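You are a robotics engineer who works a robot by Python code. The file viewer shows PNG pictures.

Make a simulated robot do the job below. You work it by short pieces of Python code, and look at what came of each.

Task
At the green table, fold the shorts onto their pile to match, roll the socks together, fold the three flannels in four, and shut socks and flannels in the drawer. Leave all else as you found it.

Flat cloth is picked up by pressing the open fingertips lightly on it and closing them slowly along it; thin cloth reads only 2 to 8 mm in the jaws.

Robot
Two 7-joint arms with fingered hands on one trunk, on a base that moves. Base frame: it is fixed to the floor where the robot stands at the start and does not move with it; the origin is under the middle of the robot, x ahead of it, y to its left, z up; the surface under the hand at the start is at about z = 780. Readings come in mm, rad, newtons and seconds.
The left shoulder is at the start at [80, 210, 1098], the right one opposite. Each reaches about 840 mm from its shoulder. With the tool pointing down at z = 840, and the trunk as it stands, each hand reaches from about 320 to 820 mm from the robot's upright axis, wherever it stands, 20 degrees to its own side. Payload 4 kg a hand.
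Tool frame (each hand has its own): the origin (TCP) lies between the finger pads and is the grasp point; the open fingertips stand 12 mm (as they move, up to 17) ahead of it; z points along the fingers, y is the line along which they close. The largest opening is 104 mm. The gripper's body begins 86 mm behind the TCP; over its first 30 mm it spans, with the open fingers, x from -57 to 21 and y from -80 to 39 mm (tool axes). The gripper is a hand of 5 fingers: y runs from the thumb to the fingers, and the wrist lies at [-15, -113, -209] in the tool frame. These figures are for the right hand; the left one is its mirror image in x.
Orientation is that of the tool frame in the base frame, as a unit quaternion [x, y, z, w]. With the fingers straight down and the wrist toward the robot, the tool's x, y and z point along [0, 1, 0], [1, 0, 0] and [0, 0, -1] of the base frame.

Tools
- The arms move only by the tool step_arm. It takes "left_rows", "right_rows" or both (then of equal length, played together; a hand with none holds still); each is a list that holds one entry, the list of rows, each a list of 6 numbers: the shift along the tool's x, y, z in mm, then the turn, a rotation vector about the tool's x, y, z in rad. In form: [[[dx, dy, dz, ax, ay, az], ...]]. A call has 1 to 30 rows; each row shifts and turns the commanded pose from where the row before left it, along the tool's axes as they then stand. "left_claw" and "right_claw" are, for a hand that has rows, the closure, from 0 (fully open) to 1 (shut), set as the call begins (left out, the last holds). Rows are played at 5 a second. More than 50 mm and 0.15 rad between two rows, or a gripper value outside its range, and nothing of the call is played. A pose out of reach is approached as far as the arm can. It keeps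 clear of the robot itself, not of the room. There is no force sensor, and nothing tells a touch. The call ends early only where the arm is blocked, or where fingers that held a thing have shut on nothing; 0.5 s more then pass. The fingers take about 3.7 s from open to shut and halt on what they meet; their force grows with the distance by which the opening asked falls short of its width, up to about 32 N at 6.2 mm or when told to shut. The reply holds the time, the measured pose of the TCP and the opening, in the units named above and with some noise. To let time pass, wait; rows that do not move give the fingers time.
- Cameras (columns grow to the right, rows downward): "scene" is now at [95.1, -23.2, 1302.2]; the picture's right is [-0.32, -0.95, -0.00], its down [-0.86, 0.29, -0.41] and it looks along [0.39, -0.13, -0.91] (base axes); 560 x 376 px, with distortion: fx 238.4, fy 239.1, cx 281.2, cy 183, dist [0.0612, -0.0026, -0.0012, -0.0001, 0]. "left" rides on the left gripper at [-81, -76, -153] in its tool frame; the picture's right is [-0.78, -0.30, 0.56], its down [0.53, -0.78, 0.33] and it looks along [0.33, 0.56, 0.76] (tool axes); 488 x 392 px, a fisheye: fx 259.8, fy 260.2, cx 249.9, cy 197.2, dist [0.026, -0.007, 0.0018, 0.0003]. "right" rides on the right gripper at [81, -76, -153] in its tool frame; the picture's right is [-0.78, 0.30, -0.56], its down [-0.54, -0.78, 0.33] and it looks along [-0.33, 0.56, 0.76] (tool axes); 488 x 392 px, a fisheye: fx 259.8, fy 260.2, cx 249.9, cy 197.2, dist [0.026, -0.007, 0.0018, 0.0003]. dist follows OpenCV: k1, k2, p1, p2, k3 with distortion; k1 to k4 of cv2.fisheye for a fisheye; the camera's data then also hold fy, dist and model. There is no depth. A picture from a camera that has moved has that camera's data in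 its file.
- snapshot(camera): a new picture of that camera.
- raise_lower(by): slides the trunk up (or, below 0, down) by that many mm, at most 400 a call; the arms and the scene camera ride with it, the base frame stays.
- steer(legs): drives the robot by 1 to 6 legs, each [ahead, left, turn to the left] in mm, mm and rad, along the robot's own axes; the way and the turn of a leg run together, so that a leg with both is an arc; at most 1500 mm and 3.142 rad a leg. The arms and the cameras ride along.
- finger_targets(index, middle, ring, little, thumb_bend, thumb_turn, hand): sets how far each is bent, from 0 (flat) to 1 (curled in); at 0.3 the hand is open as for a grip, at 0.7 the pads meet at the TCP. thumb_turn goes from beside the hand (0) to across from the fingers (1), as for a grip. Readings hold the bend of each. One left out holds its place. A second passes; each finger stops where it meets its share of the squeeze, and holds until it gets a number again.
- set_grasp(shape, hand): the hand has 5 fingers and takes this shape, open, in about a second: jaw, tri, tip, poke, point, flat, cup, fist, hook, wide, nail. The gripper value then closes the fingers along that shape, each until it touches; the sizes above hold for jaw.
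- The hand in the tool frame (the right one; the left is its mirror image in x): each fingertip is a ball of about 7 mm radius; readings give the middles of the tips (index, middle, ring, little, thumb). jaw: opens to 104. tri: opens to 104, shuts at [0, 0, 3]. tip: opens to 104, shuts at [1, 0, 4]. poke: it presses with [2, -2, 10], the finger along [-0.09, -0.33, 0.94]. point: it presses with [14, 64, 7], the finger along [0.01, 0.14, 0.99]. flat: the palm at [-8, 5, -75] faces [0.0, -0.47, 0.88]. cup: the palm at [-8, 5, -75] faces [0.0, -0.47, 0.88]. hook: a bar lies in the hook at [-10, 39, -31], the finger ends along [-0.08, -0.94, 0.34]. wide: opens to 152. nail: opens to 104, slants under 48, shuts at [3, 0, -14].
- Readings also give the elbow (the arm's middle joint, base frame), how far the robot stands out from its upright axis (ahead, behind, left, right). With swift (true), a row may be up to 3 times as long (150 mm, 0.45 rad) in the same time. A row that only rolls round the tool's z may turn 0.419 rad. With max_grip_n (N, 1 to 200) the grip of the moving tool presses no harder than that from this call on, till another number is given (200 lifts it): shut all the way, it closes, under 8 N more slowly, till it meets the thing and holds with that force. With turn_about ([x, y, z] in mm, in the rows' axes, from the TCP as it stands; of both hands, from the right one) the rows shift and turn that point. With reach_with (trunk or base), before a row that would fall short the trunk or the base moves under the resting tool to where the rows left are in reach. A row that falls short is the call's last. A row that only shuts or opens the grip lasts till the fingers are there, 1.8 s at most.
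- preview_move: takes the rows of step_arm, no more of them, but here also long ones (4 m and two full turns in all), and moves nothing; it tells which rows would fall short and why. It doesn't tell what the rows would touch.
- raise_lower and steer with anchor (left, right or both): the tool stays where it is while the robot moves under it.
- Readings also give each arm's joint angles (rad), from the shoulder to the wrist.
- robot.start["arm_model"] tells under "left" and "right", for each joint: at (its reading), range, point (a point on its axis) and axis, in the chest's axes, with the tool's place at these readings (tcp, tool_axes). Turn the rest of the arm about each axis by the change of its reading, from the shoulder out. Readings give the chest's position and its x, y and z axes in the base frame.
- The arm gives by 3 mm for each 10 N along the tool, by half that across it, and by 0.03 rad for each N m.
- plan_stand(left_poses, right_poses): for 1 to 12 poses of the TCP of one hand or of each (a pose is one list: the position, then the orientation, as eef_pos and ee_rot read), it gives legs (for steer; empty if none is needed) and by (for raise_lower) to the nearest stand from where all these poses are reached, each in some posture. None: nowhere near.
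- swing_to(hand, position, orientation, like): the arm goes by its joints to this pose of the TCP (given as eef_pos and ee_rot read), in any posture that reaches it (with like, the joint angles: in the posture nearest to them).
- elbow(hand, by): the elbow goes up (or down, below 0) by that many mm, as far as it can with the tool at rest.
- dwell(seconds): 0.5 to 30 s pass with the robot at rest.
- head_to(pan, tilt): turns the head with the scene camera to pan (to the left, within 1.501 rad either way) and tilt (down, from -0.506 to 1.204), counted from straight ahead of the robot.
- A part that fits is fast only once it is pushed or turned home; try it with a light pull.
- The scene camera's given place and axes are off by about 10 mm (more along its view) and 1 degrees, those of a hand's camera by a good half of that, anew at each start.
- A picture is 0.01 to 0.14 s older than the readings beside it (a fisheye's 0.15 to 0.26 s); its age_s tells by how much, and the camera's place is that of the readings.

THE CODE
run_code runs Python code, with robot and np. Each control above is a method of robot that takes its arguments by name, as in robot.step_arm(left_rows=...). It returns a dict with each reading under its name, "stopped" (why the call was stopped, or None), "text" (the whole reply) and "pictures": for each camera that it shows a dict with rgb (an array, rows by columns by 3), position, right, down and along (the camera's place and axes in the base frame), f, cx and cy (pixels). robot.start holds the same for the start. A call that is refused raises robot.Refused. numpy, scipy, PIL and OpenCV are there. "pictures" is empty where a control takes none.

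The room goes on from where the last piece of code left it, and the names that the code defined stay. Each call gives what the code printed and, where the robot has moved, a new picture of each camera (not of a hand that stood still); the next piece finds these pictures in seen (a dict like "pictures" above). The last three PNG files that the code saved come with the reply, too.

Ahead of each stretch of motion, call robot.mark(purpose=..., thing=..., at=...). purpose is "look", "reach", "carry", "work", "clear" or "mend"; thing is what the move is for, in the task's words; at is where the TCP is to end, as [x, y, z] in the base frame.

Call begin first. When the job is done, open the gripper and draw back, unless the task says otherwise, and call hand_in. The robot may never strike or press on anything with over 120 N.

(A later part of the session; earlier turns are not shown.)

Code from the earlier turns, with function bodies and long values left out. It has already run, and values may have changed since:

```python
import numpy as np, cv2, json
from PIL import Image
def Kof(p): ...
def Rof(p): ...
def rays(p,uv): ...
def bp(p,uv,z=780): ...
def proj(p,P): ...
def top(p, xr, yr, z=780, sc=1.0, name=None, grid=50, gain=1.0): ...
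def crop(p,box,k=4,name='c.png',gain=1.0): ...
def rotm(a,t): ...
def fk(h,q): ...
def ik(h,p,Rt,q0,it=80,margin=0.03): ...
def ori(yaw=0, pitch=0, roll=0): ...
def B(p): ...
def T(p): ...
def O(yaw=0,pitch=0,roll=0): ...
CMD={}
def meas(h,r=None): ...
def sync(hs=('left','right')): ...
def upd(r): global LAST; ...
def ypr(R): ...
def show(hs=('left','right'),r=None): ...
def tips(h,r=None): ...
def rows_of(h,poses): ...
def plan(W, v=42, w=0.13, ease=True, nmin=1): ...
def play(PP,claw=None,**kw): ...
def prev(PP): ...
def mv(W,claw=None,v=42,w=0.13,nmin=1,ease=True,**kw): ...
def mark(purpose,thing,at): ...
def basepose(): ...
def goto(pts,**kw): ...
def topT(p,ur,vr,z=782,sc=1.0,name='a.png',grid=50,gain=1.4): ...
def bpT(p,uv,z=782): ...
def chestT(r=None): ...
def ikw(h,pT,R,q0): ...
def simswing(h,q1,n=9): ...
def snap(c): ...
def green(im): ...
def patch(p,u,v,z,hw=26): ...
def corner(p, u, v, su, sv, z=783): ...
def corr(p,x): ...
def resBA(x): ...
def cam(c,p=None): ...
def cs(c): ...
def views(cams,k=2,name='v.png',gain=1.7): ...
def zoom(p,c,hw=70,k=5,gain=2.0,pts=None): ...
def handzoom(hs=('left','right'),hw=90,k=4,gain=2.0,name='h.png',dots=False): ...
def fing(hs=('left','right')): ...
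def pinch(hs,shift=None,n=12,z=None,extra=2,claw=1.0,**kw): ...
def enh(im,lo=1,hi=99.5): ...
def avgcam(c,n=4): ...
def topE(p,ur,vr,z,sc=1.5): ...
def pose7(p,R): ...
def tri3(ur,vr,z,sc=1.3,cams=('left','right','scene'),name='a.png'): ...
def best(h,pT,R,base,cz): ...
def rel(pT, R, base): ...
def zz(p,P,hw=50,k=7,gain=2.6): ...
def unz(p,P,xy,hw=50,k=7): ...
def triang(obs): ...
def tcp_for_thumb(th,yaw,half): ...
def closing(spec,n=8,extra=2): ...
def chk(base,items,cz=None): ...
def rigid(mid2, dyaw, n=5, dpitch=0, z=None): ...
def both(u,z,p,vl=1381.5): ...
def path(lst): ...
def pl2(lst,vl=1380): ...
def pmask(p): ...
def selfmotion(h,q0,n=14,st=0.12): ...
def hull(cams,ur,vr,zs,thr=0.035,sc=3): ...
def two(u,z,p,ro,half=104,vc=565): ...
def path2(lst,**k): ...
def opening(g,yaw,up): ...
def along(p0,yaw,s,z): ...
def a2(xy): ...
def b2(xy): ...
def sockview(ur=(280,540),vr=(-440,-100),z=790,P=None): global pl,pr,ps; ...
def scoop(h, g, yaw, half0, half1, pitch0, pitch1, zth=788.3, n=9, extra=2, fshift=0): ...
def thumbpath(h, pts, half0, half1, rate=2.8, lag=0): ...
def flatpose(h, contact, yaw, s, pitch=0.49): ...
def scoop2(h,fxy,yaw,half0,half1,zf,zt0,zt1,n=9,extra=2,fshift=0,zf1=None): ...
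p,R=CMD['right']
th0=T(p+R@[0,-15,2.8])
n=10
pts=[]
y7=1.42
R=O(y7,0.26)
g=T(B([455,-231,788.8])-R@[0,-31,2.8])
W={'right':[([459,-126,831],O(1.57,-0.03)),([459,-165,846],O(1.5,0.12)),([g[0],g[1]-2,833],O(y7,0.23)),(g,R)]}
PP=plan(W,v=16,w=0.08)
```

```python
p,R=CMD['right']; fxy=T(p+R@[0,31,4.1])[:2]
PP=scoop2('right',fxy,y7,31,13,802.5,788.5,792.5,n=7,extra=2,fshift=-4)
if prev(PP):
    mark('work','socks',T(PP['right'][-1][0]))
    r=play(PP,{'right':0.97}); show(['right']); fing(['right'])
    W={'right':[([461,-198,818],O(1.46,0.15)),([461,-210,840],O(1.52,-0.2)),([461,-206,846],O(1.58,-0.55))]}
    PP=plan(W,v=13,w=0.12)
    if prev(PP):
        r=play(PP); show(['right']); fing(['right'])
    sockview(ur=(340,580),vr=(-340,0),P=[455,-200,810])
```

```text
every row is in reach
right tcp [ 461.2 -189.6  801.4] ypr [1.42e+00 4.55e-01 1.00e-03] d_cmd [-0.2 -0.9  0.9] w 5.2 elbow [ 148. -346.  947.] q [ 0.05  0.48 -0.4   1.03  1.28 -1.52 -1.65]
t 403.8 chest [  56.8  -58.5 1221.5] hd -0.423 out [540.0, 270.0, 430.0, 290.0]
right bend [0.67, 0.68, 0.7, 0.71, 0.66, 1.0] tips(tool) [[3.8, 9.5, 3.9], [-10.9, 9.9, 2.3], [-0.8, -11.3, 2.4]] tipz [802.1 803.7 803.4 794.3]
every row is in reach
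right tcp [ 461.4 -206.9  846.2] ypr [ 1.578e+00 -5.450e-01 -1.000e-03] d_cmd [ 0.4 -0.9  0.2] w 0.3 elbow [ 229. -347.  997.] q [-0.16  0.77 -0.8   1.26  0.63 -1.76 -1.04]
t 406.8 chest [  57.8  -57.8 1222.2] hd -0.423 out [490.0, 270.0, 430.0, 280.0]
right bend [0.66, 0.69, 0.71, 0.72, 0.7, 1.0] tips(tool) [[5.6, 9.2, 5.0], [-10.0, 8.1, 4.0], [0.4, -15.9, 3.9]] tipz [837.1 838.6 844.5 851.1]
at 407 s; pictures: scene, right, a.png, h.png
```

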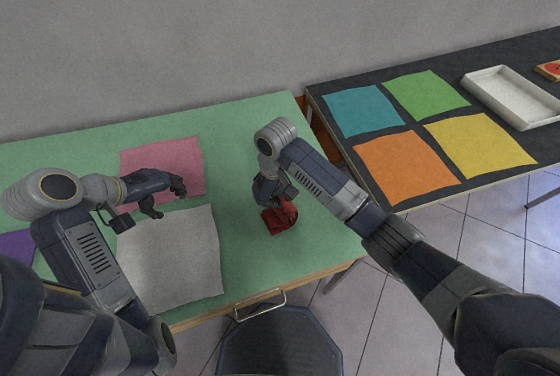

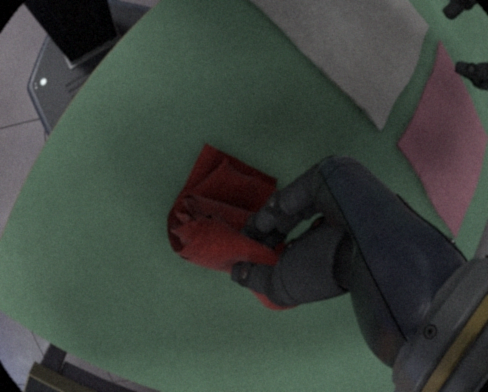

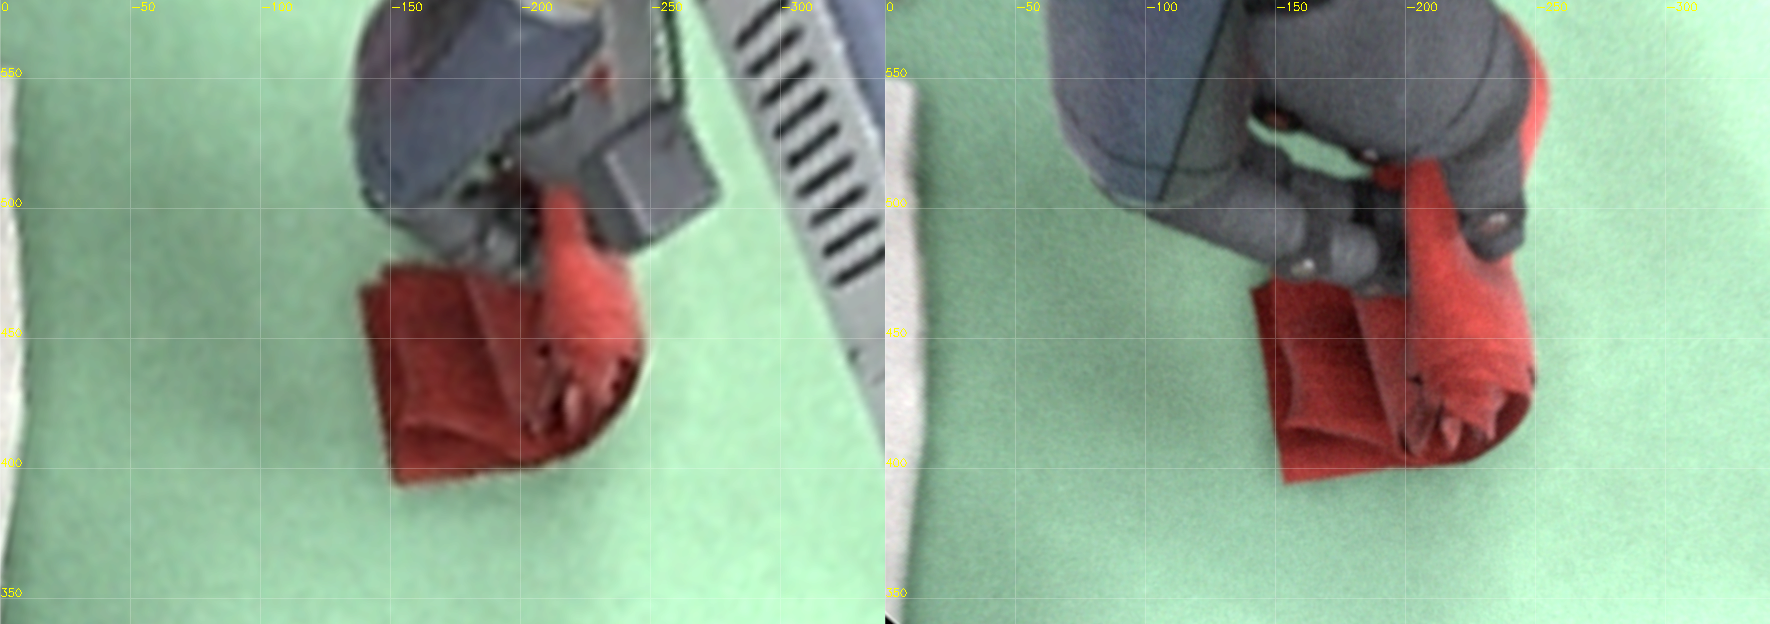

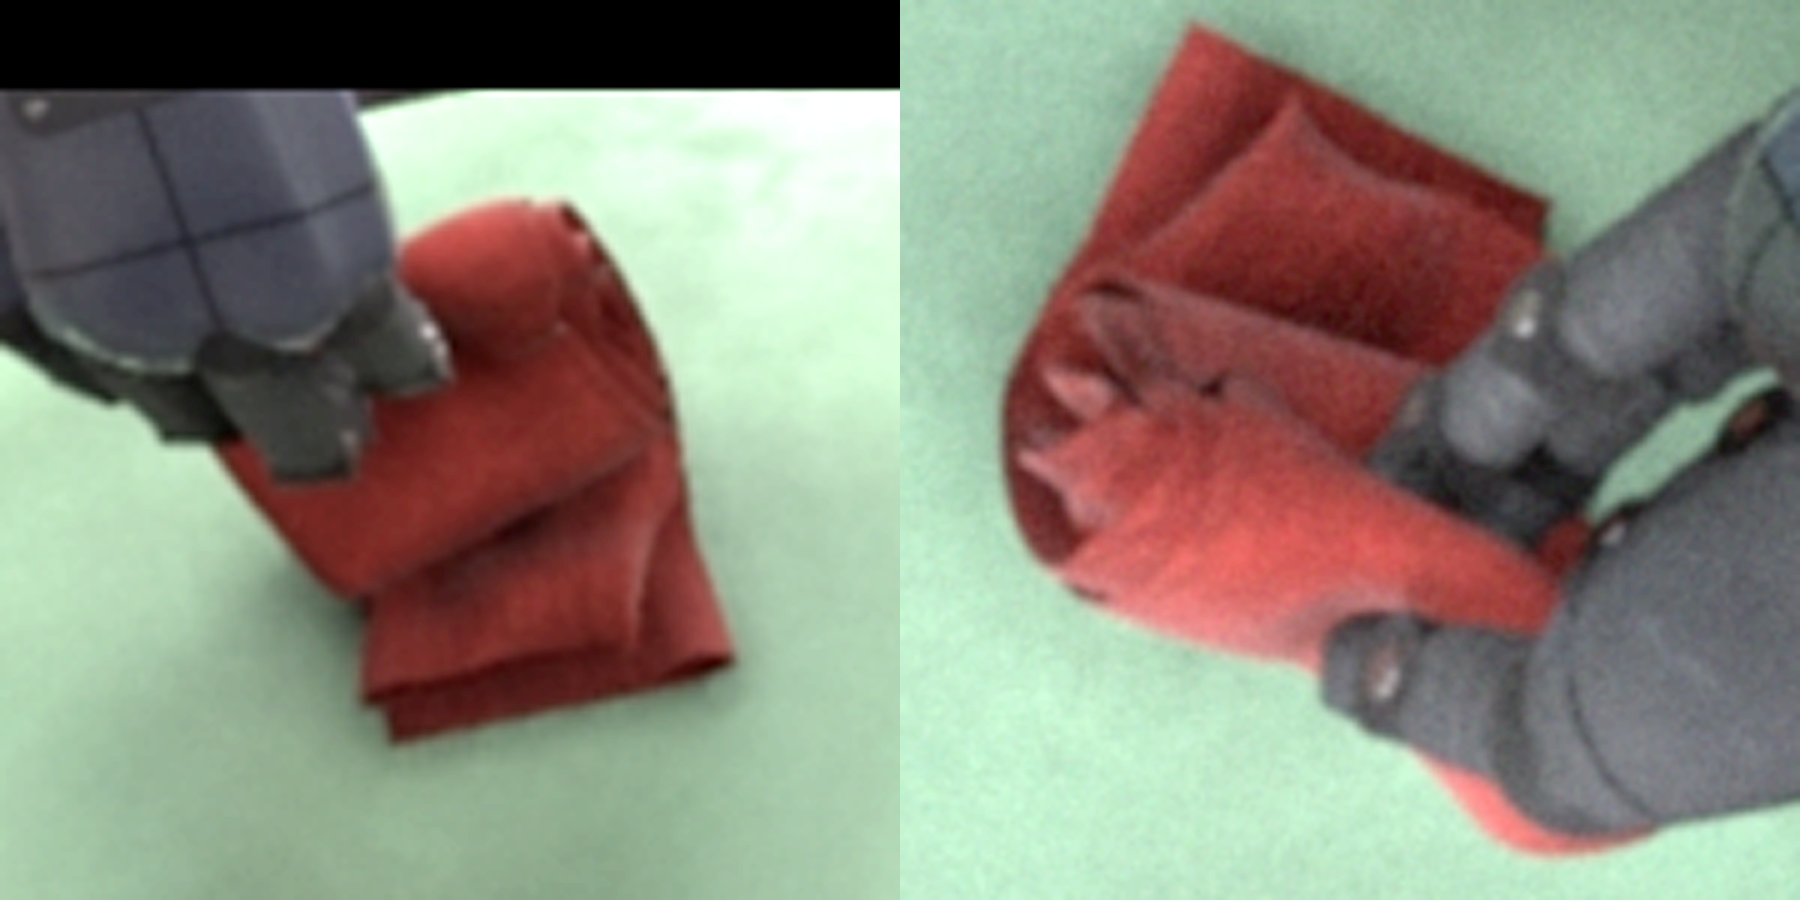

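```python
W={'right':[([456,-192,849],O(1.62,-0.74)),([446,-165,842],O(1.68,-0.82)),([439,-144,825],O(1.72,-0.8))]}
PP=plan(W,v=11,w=0.1)
if prev(PP):
    mark('work','socks',T(PP['right'][-1][0]))
    r=play(PP); show(['right']); fing(['right'])
    sockview(ur=(340,580),vr=(-320,20),P=[445,-160,805])
```

```text
every row is in reach
right tcp [ 439.  -144.1  825. ] ypr [ 1.727 -0.795  0.006] d_cmd [-0.  -0.1  0. ] w 0.3 elbow [ 249. -299. 1006.] q [-0.42  0.8  -0.93  1.15  0.5  -1.77 -0.92]
t 409.0 chest [  57.7  -57.6 1222.3] hd -0.423 out [430.0, 270.0, 430.0, 290.0]
right bend [0.66, 0.69, 0.71, 0.72, 0.7, 1.0] tips(tool) [[5.6, 9.2, 5.0], [-10.0, 8.1, 4.0], [1.0, -16.4, 4.4]] tipz [815.  816.4 824.2 833.6]
at 409 s; pictures: scene, right, a.png, h.png
```

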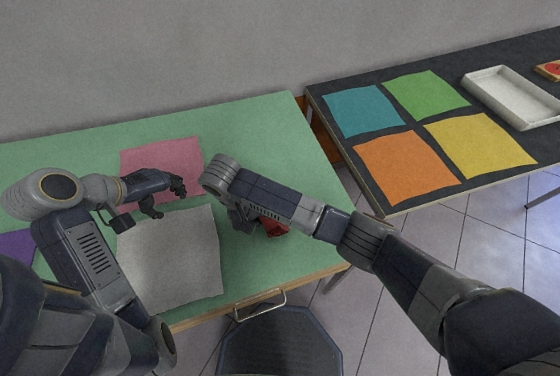

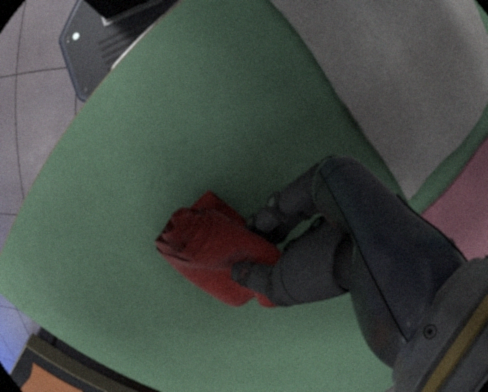

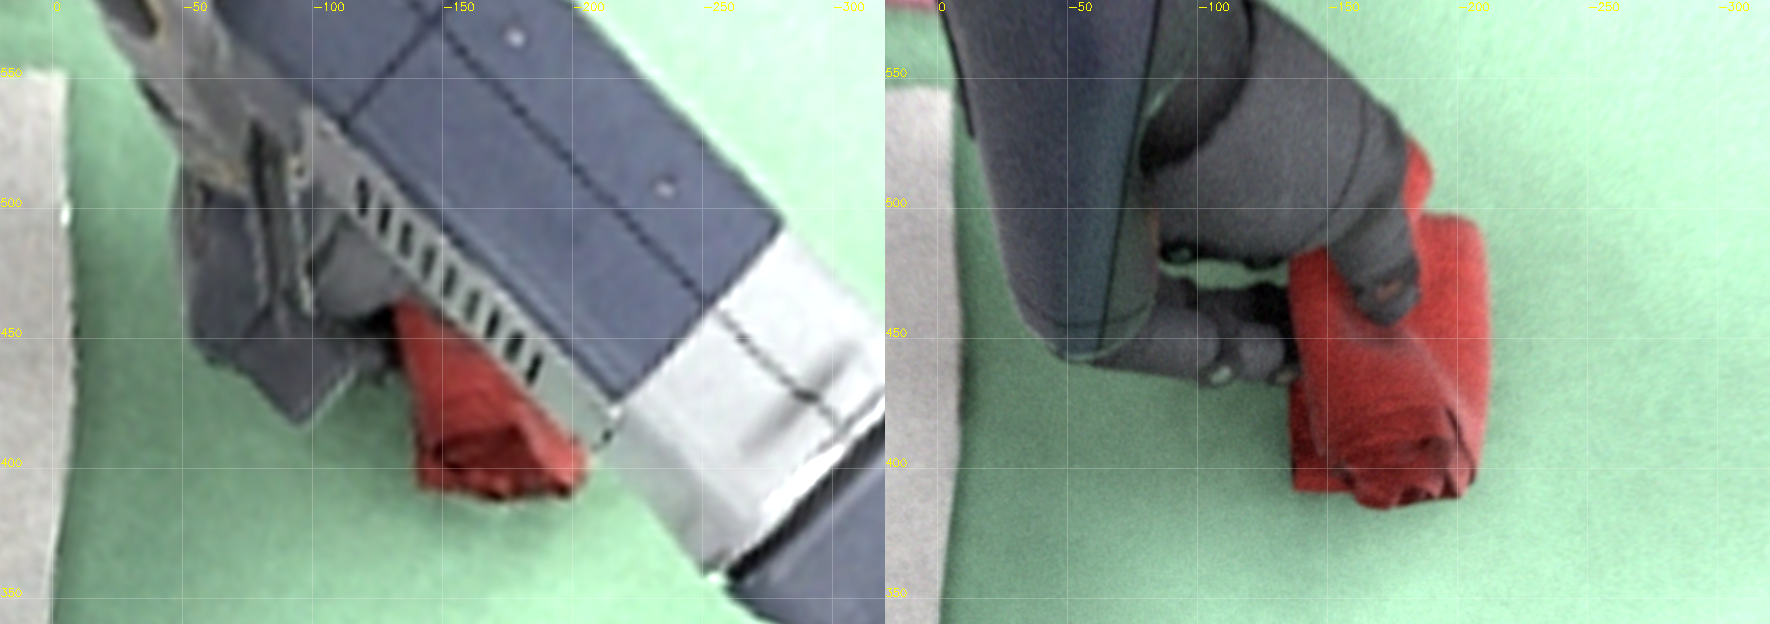

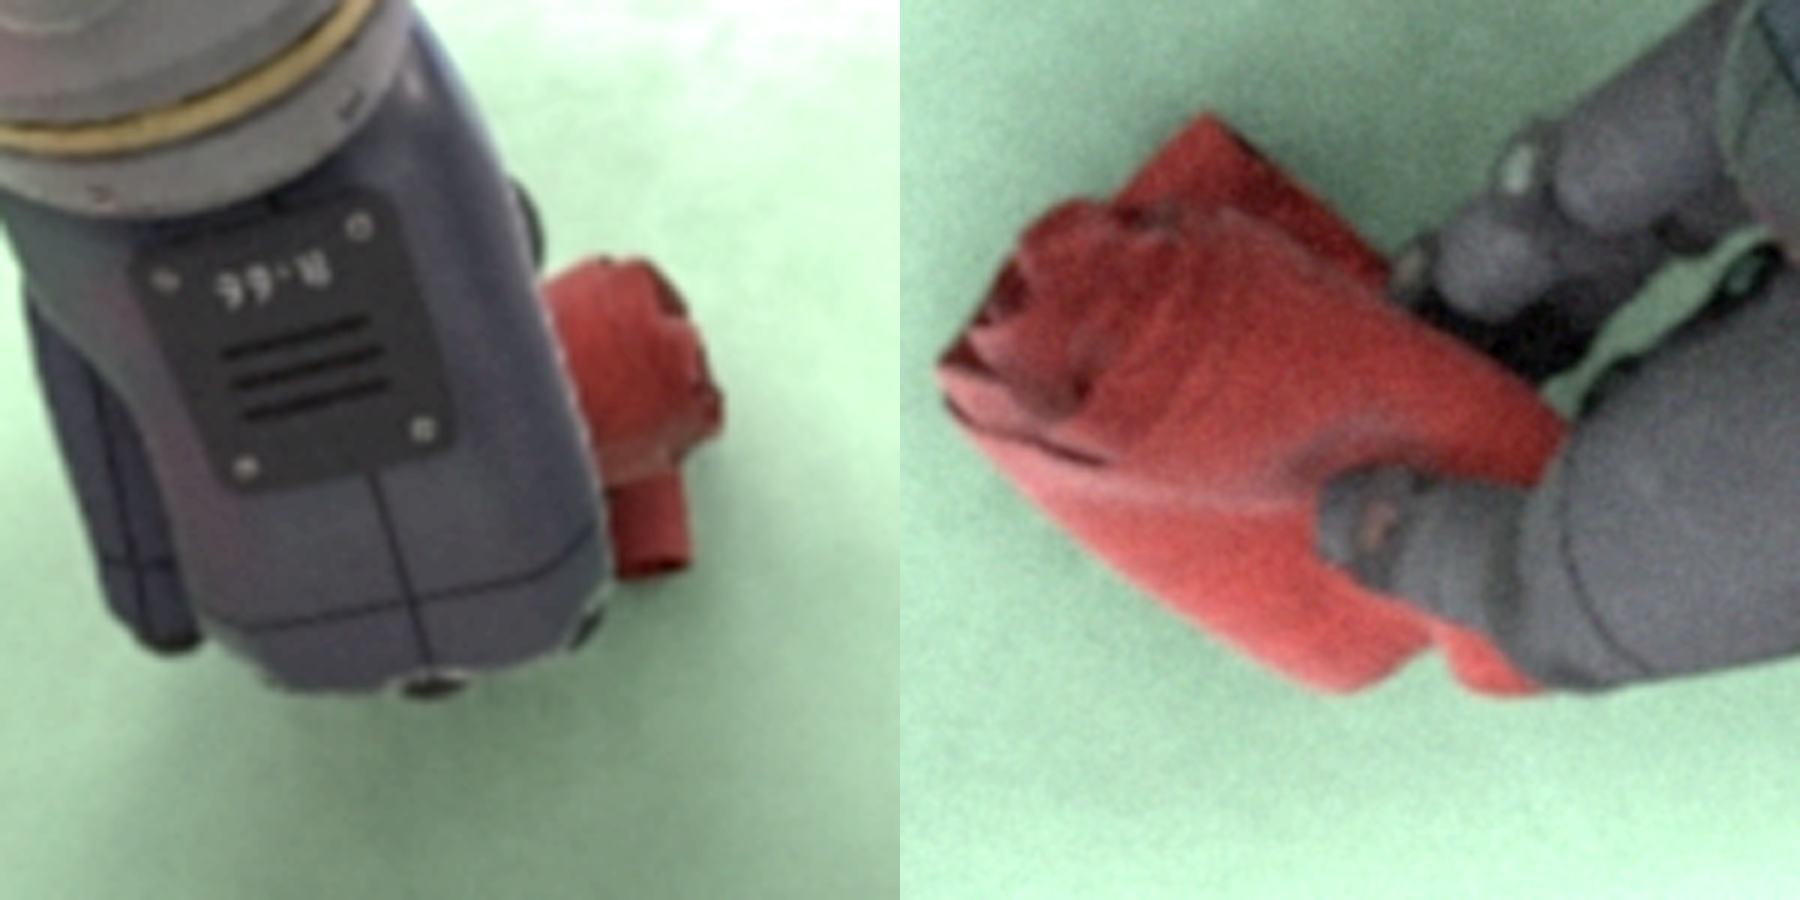

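```python
p,R=CMD['right']; th0=T(p+R@[0,-16,2.8]); print(th0)
n=10; pts=[]
for i in range(n):
    s=(i+1)/n; e=s*s*(3-2*s)*0.5+0.5*s
    pts.append((np.array(along(th0,1.68,15*e,np.interp(e,[0,0.4,1],[th0[2],830,818]))),1.72-0.08*e,np.interp(e,[0,0.3,1],[-0.8,-0.54,-0.08])))
PP=thumbpath('right',pts,15,33,rate=2.6,lag=1)
if prev(PP):
    mark('clear','socks',[450,-110,875])
    r=play(PP,{'right':0.5})
    r=mv({'right':[([440,-106,842],O(1.6,-0.03)),([450,-110,880],O(1.35,0.05))]},v=16); show(['right'])
    sockview(ur=(340,580),vr=(-320,20),z=795,P=[445,-160,800])
```

```text
[ 440.9556344  -157.00973923  834.52691867]
every row is in reach
right tcp [ 450.  -111.2  880.7] ypr [1.352 0.054 0.002] d_cmd [-0.  -1.2  0.7] w 51.7 elbow [ 179. -331.  959.] q [-0.15  0.56 -0.56  1.46  0.89 -1.53 -0.92]
t 413.5 chest [  57.4  -58.1 1222.2] hd -0.423 out [480.0, 270.0, 430.0, 280.0]
at 413 s; pictures: scene, right, a.png, h.png
```

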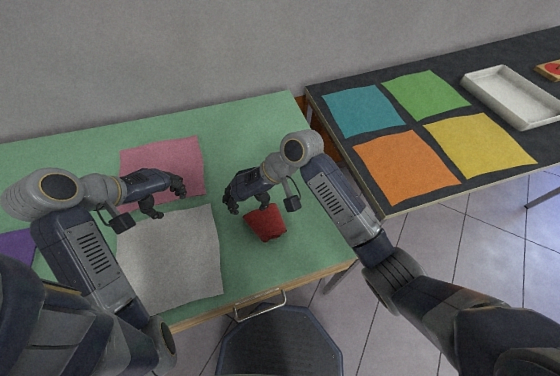

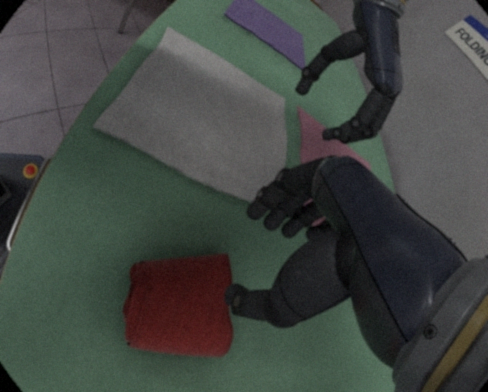

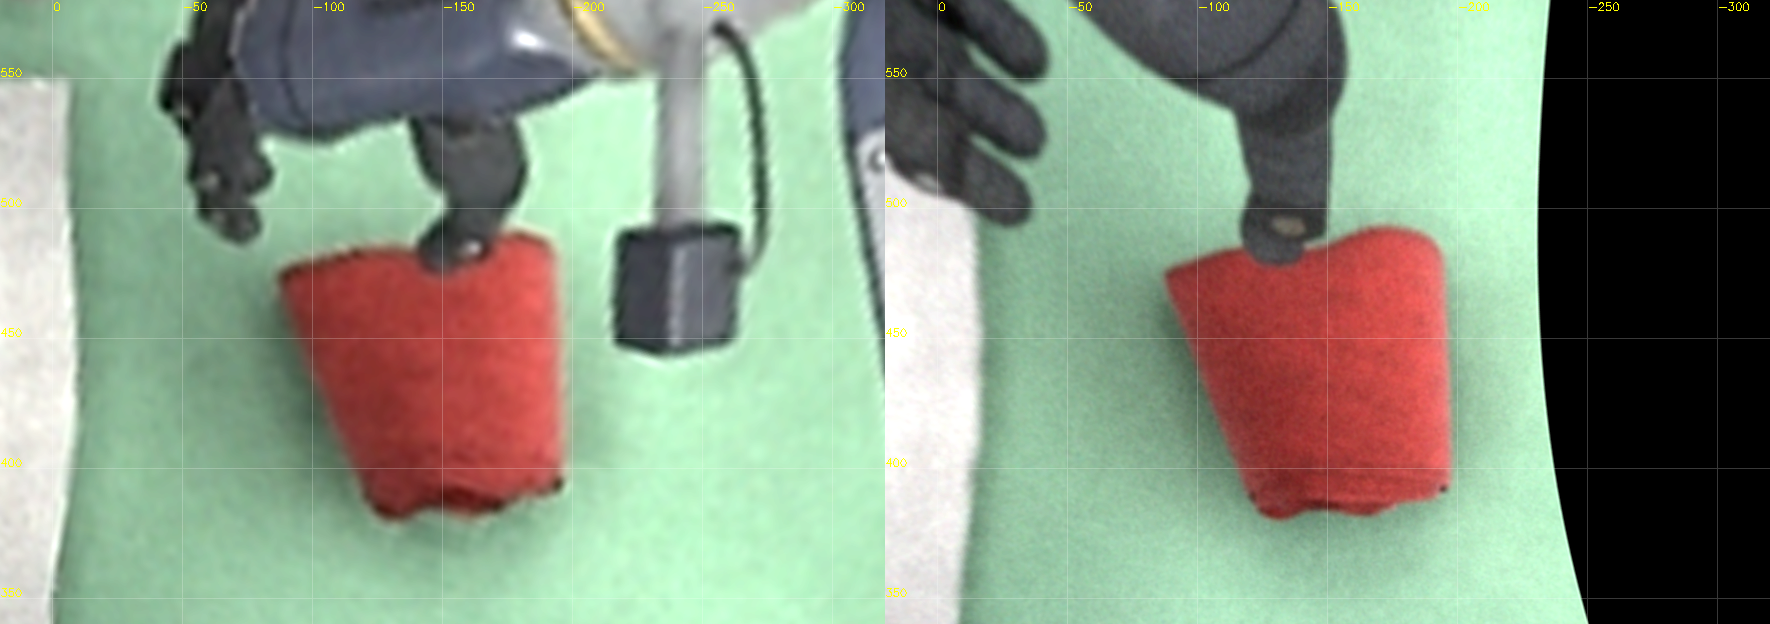

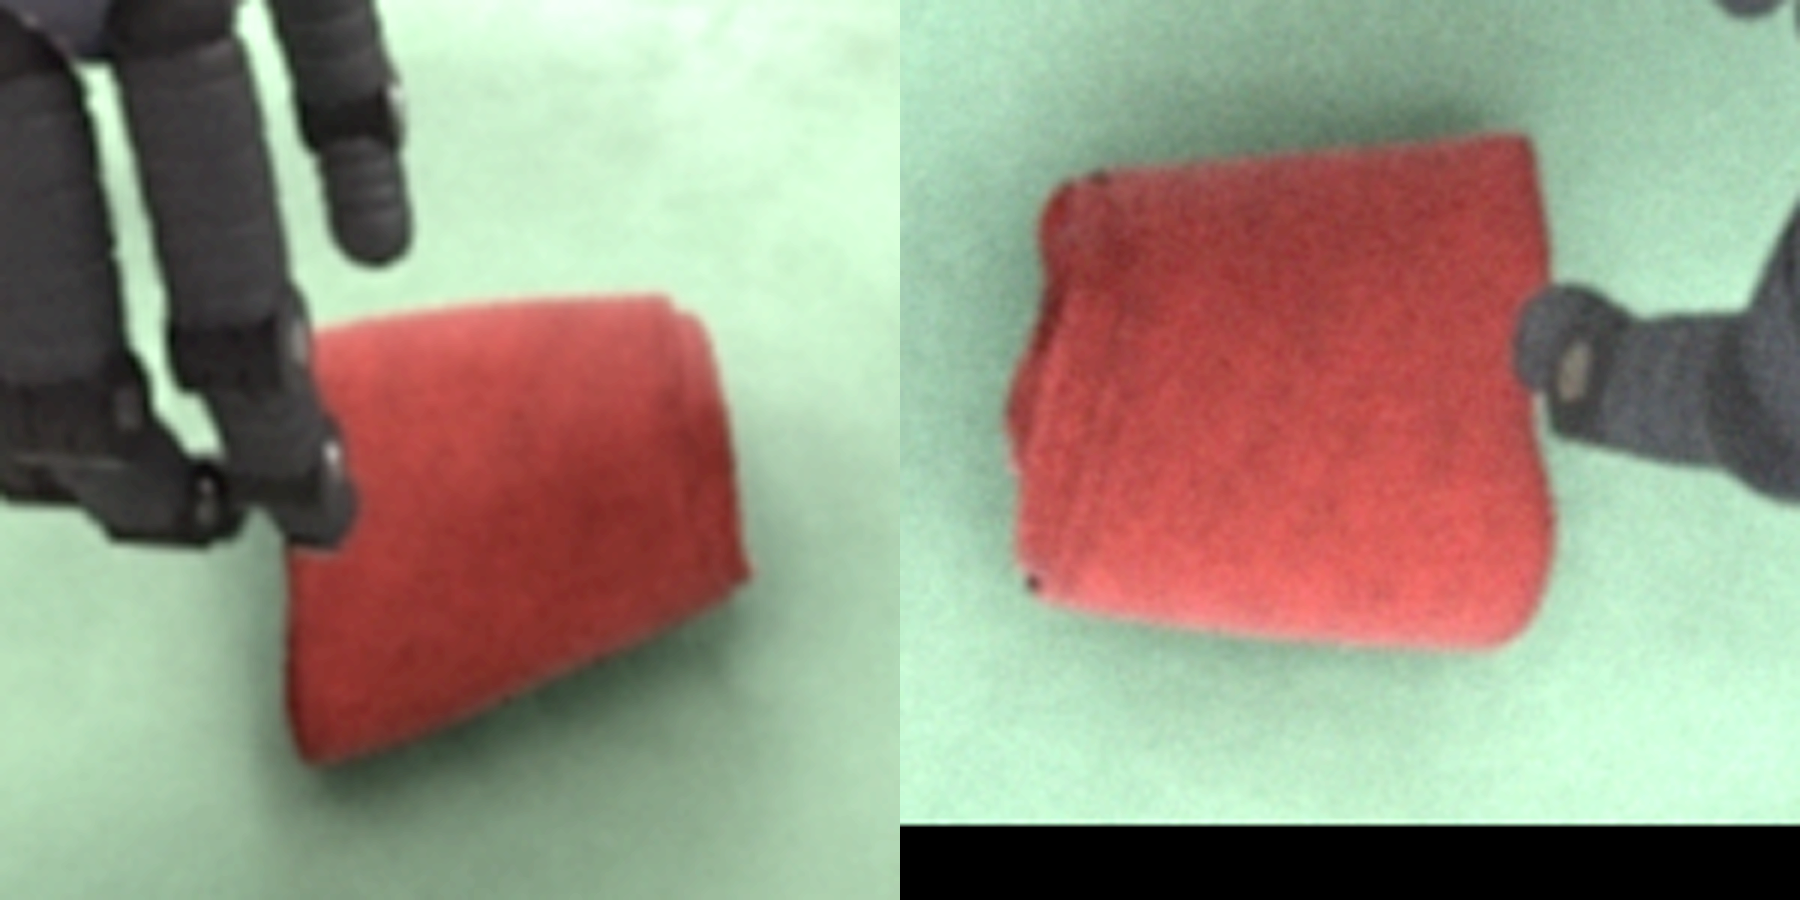

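```python
ps=avgcam('scene'); pl=avgcam('left'); pr=avgcam('right')
a=topT(ps,(250,900),(-100,400),z=783,sc=1.5,name=None,gain=1.4)
b=topT(pr,(250,900),(-100,400),z=783,sc=1.5,name=None,gain=2.2)
Image.fromarray(np.hstack([a,b])).save('a.png')
for bu in (-60,-10,40):
  for cz in (1222,1170):
    print('cz',cz); chk((bu,128,0),[('right',[325,20,792],O(0.12,0.05)),('right',[420,20,900],O(0.12,-0.3)),('right',[530,15,805],O(0.12,-0.6)),('left',[490,235,792],O(-1.57,0.05)),('left',[490,470,900],O(-1.57,0.0)),('left',[490,300,810],O(-1.57,-0.6))],cz)
```

```text
cz 1222
(-60, 128, 0)
   right [325, 20, 792] (0.32, 193, [1.39, 0.59, -2.25, 1.96, -0.1, -1.11, 0.96], [35.0, -258.0, 980.0])
   right [420, 20, 900] (0.37, 305, [0.56, 0.86, -1.2, 1.65, 0.63, -1.64, 0.66], [197.0, -215.0, 1022.0])
   right [530, 15, 805] (0.44, 312, [0.06, 1.12, -1.05, 0.48, 0.91, -1.35, 0.24], [282.0, -115.0, 1084.0])
   left [490, 235, 792] (0.76, 313, [0.44, 0.93, -1.16, 0.8, 1.55, -1.25, -1.47], [224.0, 457.0, 1037.0])
   left [490, 470, 900] (0.39, 374, [0.78, 1.25, -1.23, 0.65, 1.75, -1.62, -1.74], [206.0, 550.0, 1120.0])
   left [490, 300, 810] (0.6, 334, [0.35, 1.09, -1.37, 0.91, 1.11, -1.4, -1.02], [260.0, 447.0, 1080.0])
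cz 1170
(-60, 128, 0)
   right [325, 20, 792] (0.46, 196, [1.32, 0.6, -2.11, 2.1, -0.01, -1.28, 0.89], [46.0, -257.0, 929.0])
   right [420, 20, 900] (0.6, 348, [0.62, 1.56, -1.7, 1.69, 1.26, -1.25, 1.02], [250.0, -271.0, 1172.0])
   right [530, 15, 805] (0.53, 322, [0.12, 1.17, -1.05, 0.62, 0.91, -1.48, 0.29], [287.0, -130.0, 1045.0])
   left [490, 235, 792] (0.68, 324, [0.49, 0.98, -1.14, 0.93, 1.53, -1.32, -1.34], [226.0, 470.0, 996.0])
   left [490, 470, 900] (0.38, 387, [0.82, 1.38, -1.37, 0.72, 1.94, -1.63, -1.68], [205.0, 567.0, 1109.0])
   left [490, 300, 810] (0.5, 345, [0.38, 1.17, -1.34, 1.01, 1.15, -1.51, -0.98], [266.0, 458.0, 1048.0])
cz 1222
(-10, 128, 0)
   right [325, 20, 792] (0.13, 156, [1.01, 0.95, -2.44, 2.06, -0.15, -1.23, 1.6], [191.0, -303.0, 1062.0])
   right [420, 20, 900] (0.7, 324, [0.67, 1.47, -1.84, 1.85, 1.07, -1.2, 1.19], [290.0, -281.0, 1198.0])
   right [530, 15, 805] (0.55, 307, [0.25, 0.99, -1.12, 0.87, 0.84, -1.46, 0.4], [302.0, -158.0, 1051.0])
   left [490, 235, 792] (0.76, 304, [0.63, 0.83, -1.25, 1.09, 1.46, -1.25, -1.35], [231.0, 482.0, 1014.0])
   left [490, 470, 900] (0.49, 386, [1.0, 1.27, -1.48, 0.96, 1.92, -1.52, -1.66], [205.0, 591.0, 1132.0])
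   left [490, 300, 810] (0.56, 334, [0.5, 1.02, -1.44, 1.19, 1.05, -1.45, -0.89], [283.0, 478.0, 1064.0])
cz 1170
(-10, 128, 0)
   right [325, 20, 792] (0.24, 156, [0.93, 1.08, -2.33, 2.21, 0.0, -1.34, 1.62], [218.0, -306.0, 1041.0])
   right [420, 20, 900] (0.59, 324, [0.68, 1.57, -1.72, 1.89, 1.21, -1.28, 1.15], [288.0, -285.0, 1174.0])
   right [530, 15, 805] (0.43, 319, [0.27, 1.05, -1.1, 0.97, 0.87, -1.58, 0.43], [310.0, -167.0, 1014.0])
   left [490, 235, 792] (0.68, 316, [0.66, 0.88, -1.22, 1.21, 1.46, -1.33, -1.23], [237.0, 493.0, 974.0])
   left [490, 470, 900] (0.42, 391, [1.02, 1.35, -1.42, 1.02, 1.94, -1.59, -1.58], [205.0, 598.0, 1100.0])
   left [490, 300, 810] (0.45, 345, [0.51, 1.1, -1.4, 1.27, 1.11, -1.56, -0.85], [291.0, 486.0, 1031.0])
cz 1222
(40, 128, 0)
   right [325, 20, 792] (0.39, 35, [0.29, -0.76, -0.43, 2.14, -0.25, -0.74, -0.07], [-96.0, -26.0, 1018.0])
   right [420, 20, 900] (0.54, 275, [0.71, 1.47, -1.88, 2.03, 0.99, -1.24, 1.33], [332.0, -291.0, 1199.0])
   right [530, 15, 805] (0.47, 297, [0.39, 0.87, -1.18, 1.15, 0.77, -1.54, 0.5], [320.0, -183.0, 1025.0])
   left [490, 235, 792] (0.74, 291, [0.82, 0.72, -1.36, 1.32, 1.36, -1.27, -1.26], [237.0, 495.0, 994.0])
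   left [490, 470, 900] (0.53, 388, [1.19, 1.26, -1.55, 1.21, 1.92, -1.48, -1.6], [206.0, 612.0, 1130.0])
   left [490, 300, 810] (0.51, 330, [0.63, 0.95, -1.51, 1.42, 0.98, -1.5, -0.79], [303.0, 499.0, 1047.0])
cz 1170
(40, 128, 0)
   right [325, 20, 792] (0.26, 40, [0.26, -0.75, -0.5, 2.3, -0.32, -0.92, -0.02], [-94.0, -35.0, 962.0])
   right [420, 20, 900] (0.5, 276, [0.73, 1.57, -1.73, 2.07, 1.16, -1.32, 1.29], [329.0, -295.0, 1176.0])
   right [530, 15, 805] (0.39, 323, [0.42, 1.0, -1.24, 1.25, 0.91, -1.62, 0.58], [338.0, -201.0, 1004.0])
   left [490, 235, 792] (0.66, 303, [0.82, 0.78, -1.31, 1.44, 1.38, -1.35, -1.15], [245.0, 505.0, 953.0])
   left [490, 470, 900] (0.44, 393, [1.19, 1.33, -1.46, 1.26, 1.95, -1.56, -1.52], [207.0, 617.0, 1096.0])
   left [490, 300, 810] (0.4, 343, [0.63, 1.04, -1.45, 1.5, 1.06, -1.61, -0.74], [315.0, 506.0, 1015.0])
at 413 s; pictures: a.png
```

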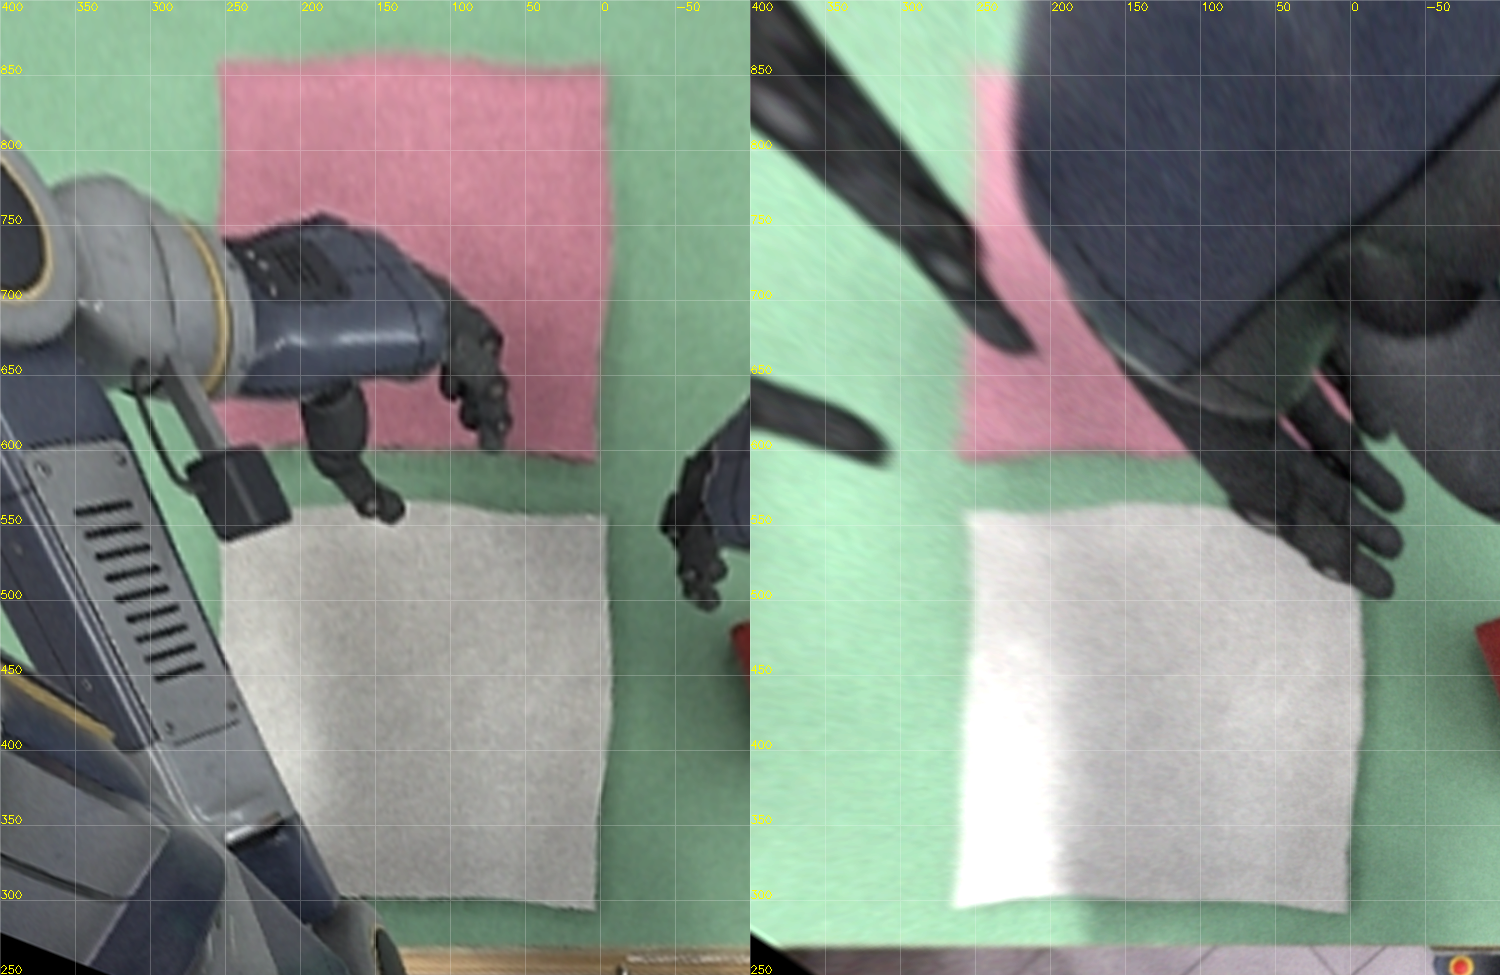

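```python
mark('reach','flannels',[325,20,820])
r=goto([(-35,133,0.0)]); show(); print(basepose())
ps=avgcam('scene'); topT(ps,(250,900),(-250,750),z=783,sc=1.4,name='a.png',gain=1.4)
```

```text
left tcp [328.6 436.5 906. ] ypr [-0.485  0.03   0.002] d_cmd [0. 0. 0.] w 50.7 elbow [ 36. 370. 923.] q [ 1.44  0.13 -0.75  2.09  0.72 -1.79 -0.84]
right tcp [346.8 247.  880.4] ypr [1.769e+00 5.200e-02 1.000e-03] d_cmd [0. 0. 0.] w 51.7 elbow [189. -65. 959.] q [-0.16  0.56 -0.56  1.46  0.89 -1.53 -0.92]
t 415.6 chest [ -33.6  136.5 1222.3] hd -0.006 out [480.0, 270.0, 430.0, 280.0]
(np.float64(-33.608861165794956), np.float64(136.45469743155903), np.float64(-0.006323673030155977))
at 416 s; pictures: scene, right, left, a.png
```

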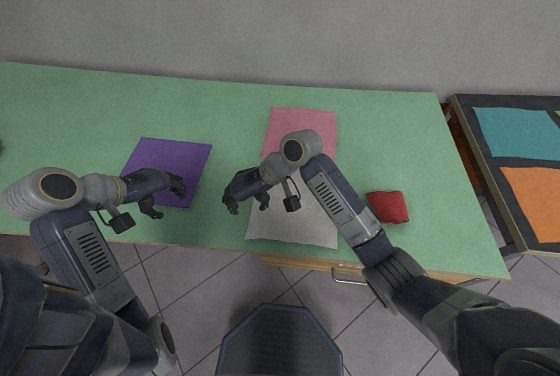

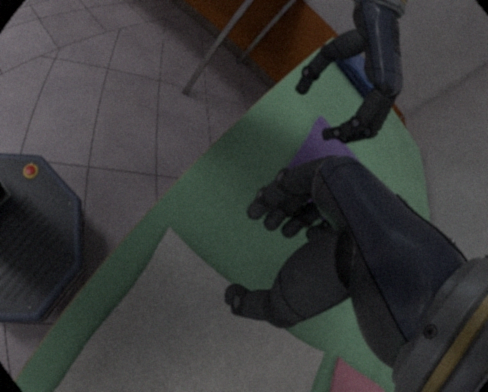

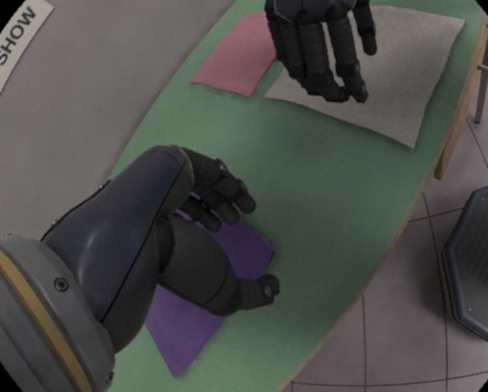

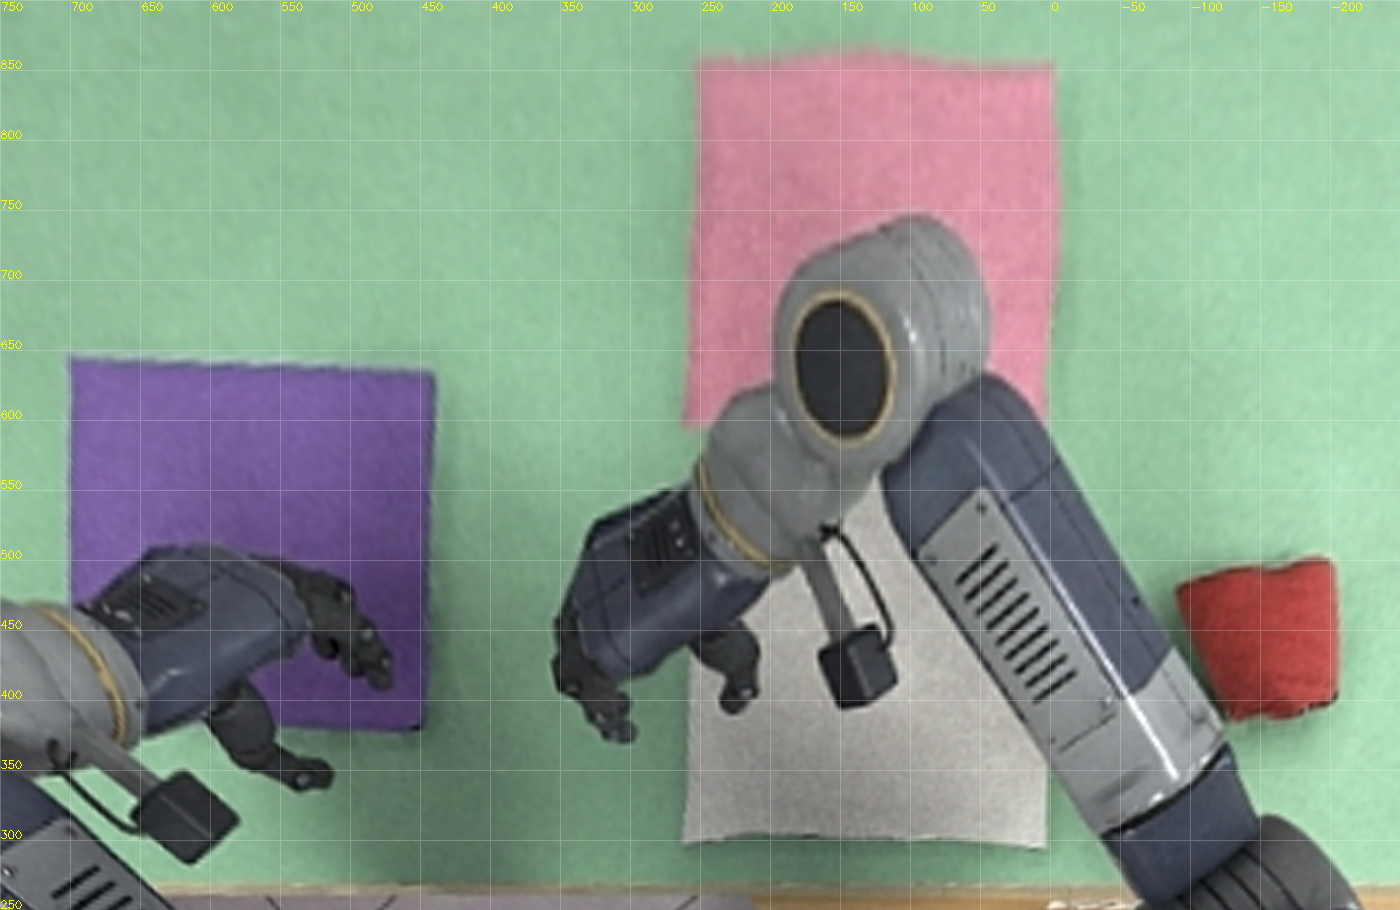

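```python
ya={'left':-0.12,'right':0.12}
G={'left':tcp_for_thumb((303,242),ya['left'],37),'right':tcp_for_thumb((301,24),ya['right'],37)}
W={'left':[([345,370,885],O(-0.35,0.03)),([342,275,850],O(-0.18,0.03)),([*G['left'],812],O(ya['left'],0.03))],
   'right':[([365,110,880],O(1.1,0.03)),([350,25,850],O(0.4,0.03)),([*G['right'],812],O(ya['right'],0.03))]}
PP=plan(W,v=36,w=0.13)
if prev(PP):
    mark('reach','flannels',[*G['right'],792])
    r=play(PP,{'left':0.42,'right':0.42}); show(); fing()
    pl=avgcam('left'); pr=avgcam('right')
    a=topT(pl,(260,420),(170,310),z=783,sc=4.5,name=None,grid=10,gain=1.6); b=topT(pr,(260,420),(-45,95),z=783,sc=4.5,name=None,grid=10,gain=2.0)
    Image.fromarray(np.hstack([a,b])).save('a.png')
```

```text
every row is in reach
left tcp [340.7 237.8 811.4] ypr [-0.118  0.03   0.002] d_cmd [ 1.   0.3 -0.6] w 57.7 elbow [-72. 271. 956.] q [ 0.66 -0.43 -0.78  2.03 -0.24 -1.04 -0.1 ]
right tcp [338.1  27.6 811.2] ypr [0.121 0.033 0.004] d_cmd [ 0.3 -0.9 -0.8] w 58.2 elbow [-66. -63. 943.] q [ 0.2  -0.31 -0.47  2.04 -0.21 -1.08  0.11]
t 420.5 chest [ -33.9  134.3 1222.8] hd -0.007 out [440.0, 270.0, 300.0, 290.0]
left bend [0.47, 0.47, 0.47, 0.47, 0.5, 1.0] tips(tool) [[-6.1, 37.2, 4.3], [11.1, 37.1, 4.4], [-0.2, -38.0, 2.5]] tipz [808.2 808.1 812.9 807.8]
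right bend [0.47, 0.47, 0.47, 0.47, 0.49, 1.0] tips(tool) [[6.1, 37.1, 3.4], [-10.5, 37.4, 3.3], [-0.7, -38.3, 3.3]] tipz [809.  809.1 813.3 806.7]
at 420 s; pictures: scene, right, left, a.png
```

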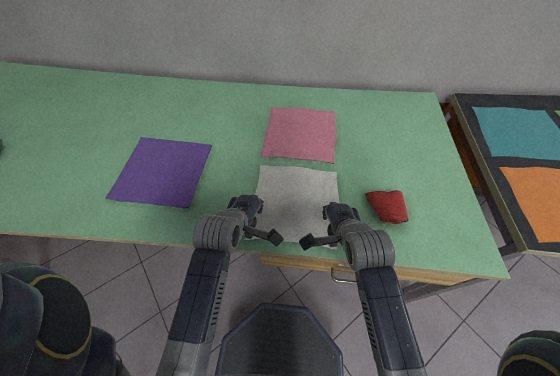

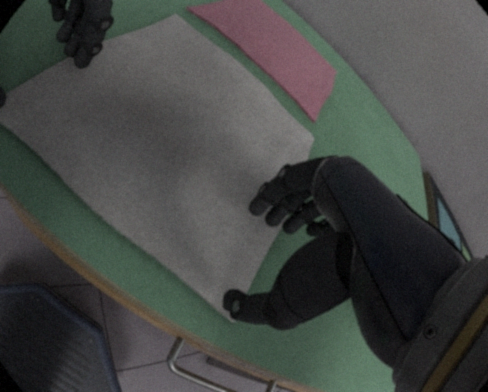

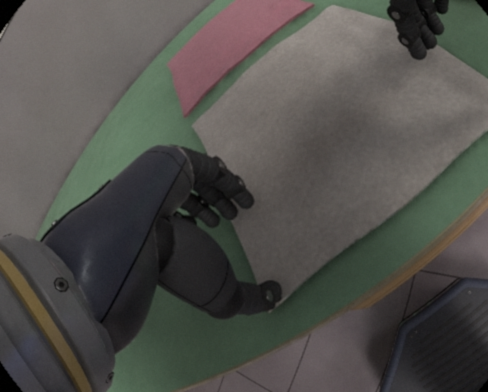

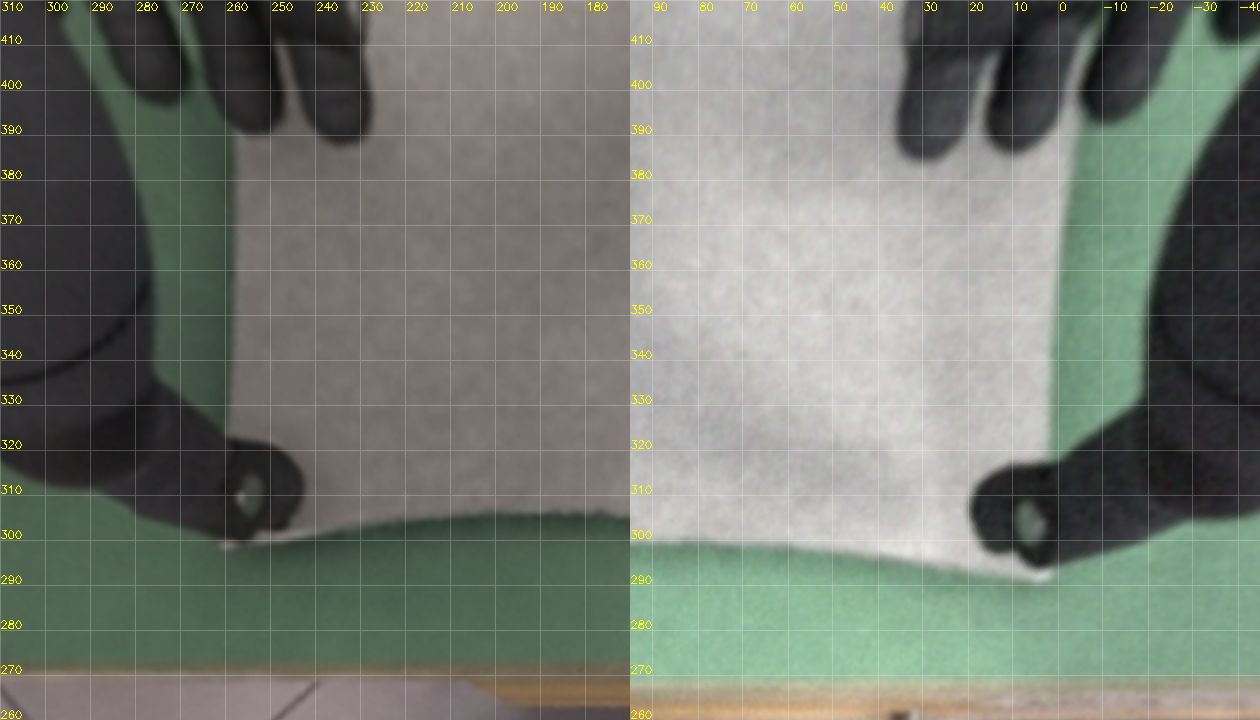

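```python
G={'left':G['left']+[2.5,0],'right':G['right']+[-1,0.5]}
mark('reach','flannels',[*G['right'],792])
r=mv({h:[([*G[h],792.0],O(ya[h],0.02))] for h in G},v=8); show(); fing()
PP=closing({h:(G[h],ya[h],10,792.0,791.6,0.02,0.04) for h in G},n=11,extra=1)
r=play(PP,{'left':1,'right':1}); show(); fing()
handzoom(k=5,gain=1.7)
```

```text
left tcp [342.8 237.5 794. ] ypr [-0.118  0.023 -0.001] d_cmd [ 0.6 -0.1  2. ] w 57.7 elbow [-70. 272. 955.] q [ 0.66 -0.42 -0.76  1.98 -0.23 -0.99 -0.1 ]
right tcp [336.7  28.2 793.3] ypr [0.121 0.026 0.005] d_cmd [-0.  -0.8  1.3] w 58.2 elbow [-69. -62. 944.] q [ 0.2  -0.32 -0.46  1.98 -0.2  -1.02  0.11]
t 421.7 chest [ -34.8  134.1 1222.9] hd -0.007 out [450.0, 270.0, 300.0, 290.0]
left bend [0.47, 0.47, 0.47, 0.47, 0.5, 1.0] tips(tool) [[-6.1, 37.2, 4.3], [10.4, 36.2, 3.1], [-0.2, -38.0, 2.5]] tipz [790.6 791.7 795.2 790.6]
right bend [0.47, 0.47, 0.47, 0.47, 0.49, 1.0] tips(tool) [[6.1, 37.1, 3.4], [-10.5, 37.4, 3.3], [-0.3, -36.7, 2.8]] tipz [790.9 790.9 795.  789.6]
left tcp [351.9 236.6 794.3] ypr [-0.115  0.037  0.001] d_cmd [-0.2  0.2  2.7] w 0.0 elbow [-63. 277. 951.] q [ 0.67 -0.39 -0.79  1.96 -0.22 -0.99 -0.08]
right tcp [345.9  29.9 794.4] ypr [0.122 0.041 0.003] d_cmd [-0.8 -0.2  2.8] w 0.0 elbow [-61. -63. 941.] q [ 0.2  -0.3  -0.46  1.96 -0.2  -1.02  0.12]
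t 427.2 chest [ -35.7  134.3 1222.8] hd -0.007 out [430.0, 270.0, 300.0, 290.0]
left bend [0.67, 0.71, 0.72, 0.72, 0.68, 1.0] tips(tool) [[-5.9, 5.0, 3.3], [7.1, 1.8, 3.7], [-2.9, -9.5, 2.8]] tipz [791.2 790.7 793.8 791.1]
right bend [0.7, 0.7, 0.72, 0.71, 0.69, 1.0] tips(tool) [[6.2, 3.5, 4.4], [-9.8, 2.7, 5.0], [-0.6, -11.3, 3.9]] tipz [790.2 789.5 792.9 790. ]
at 428 s; pictures: scene, right, left, h.png
```

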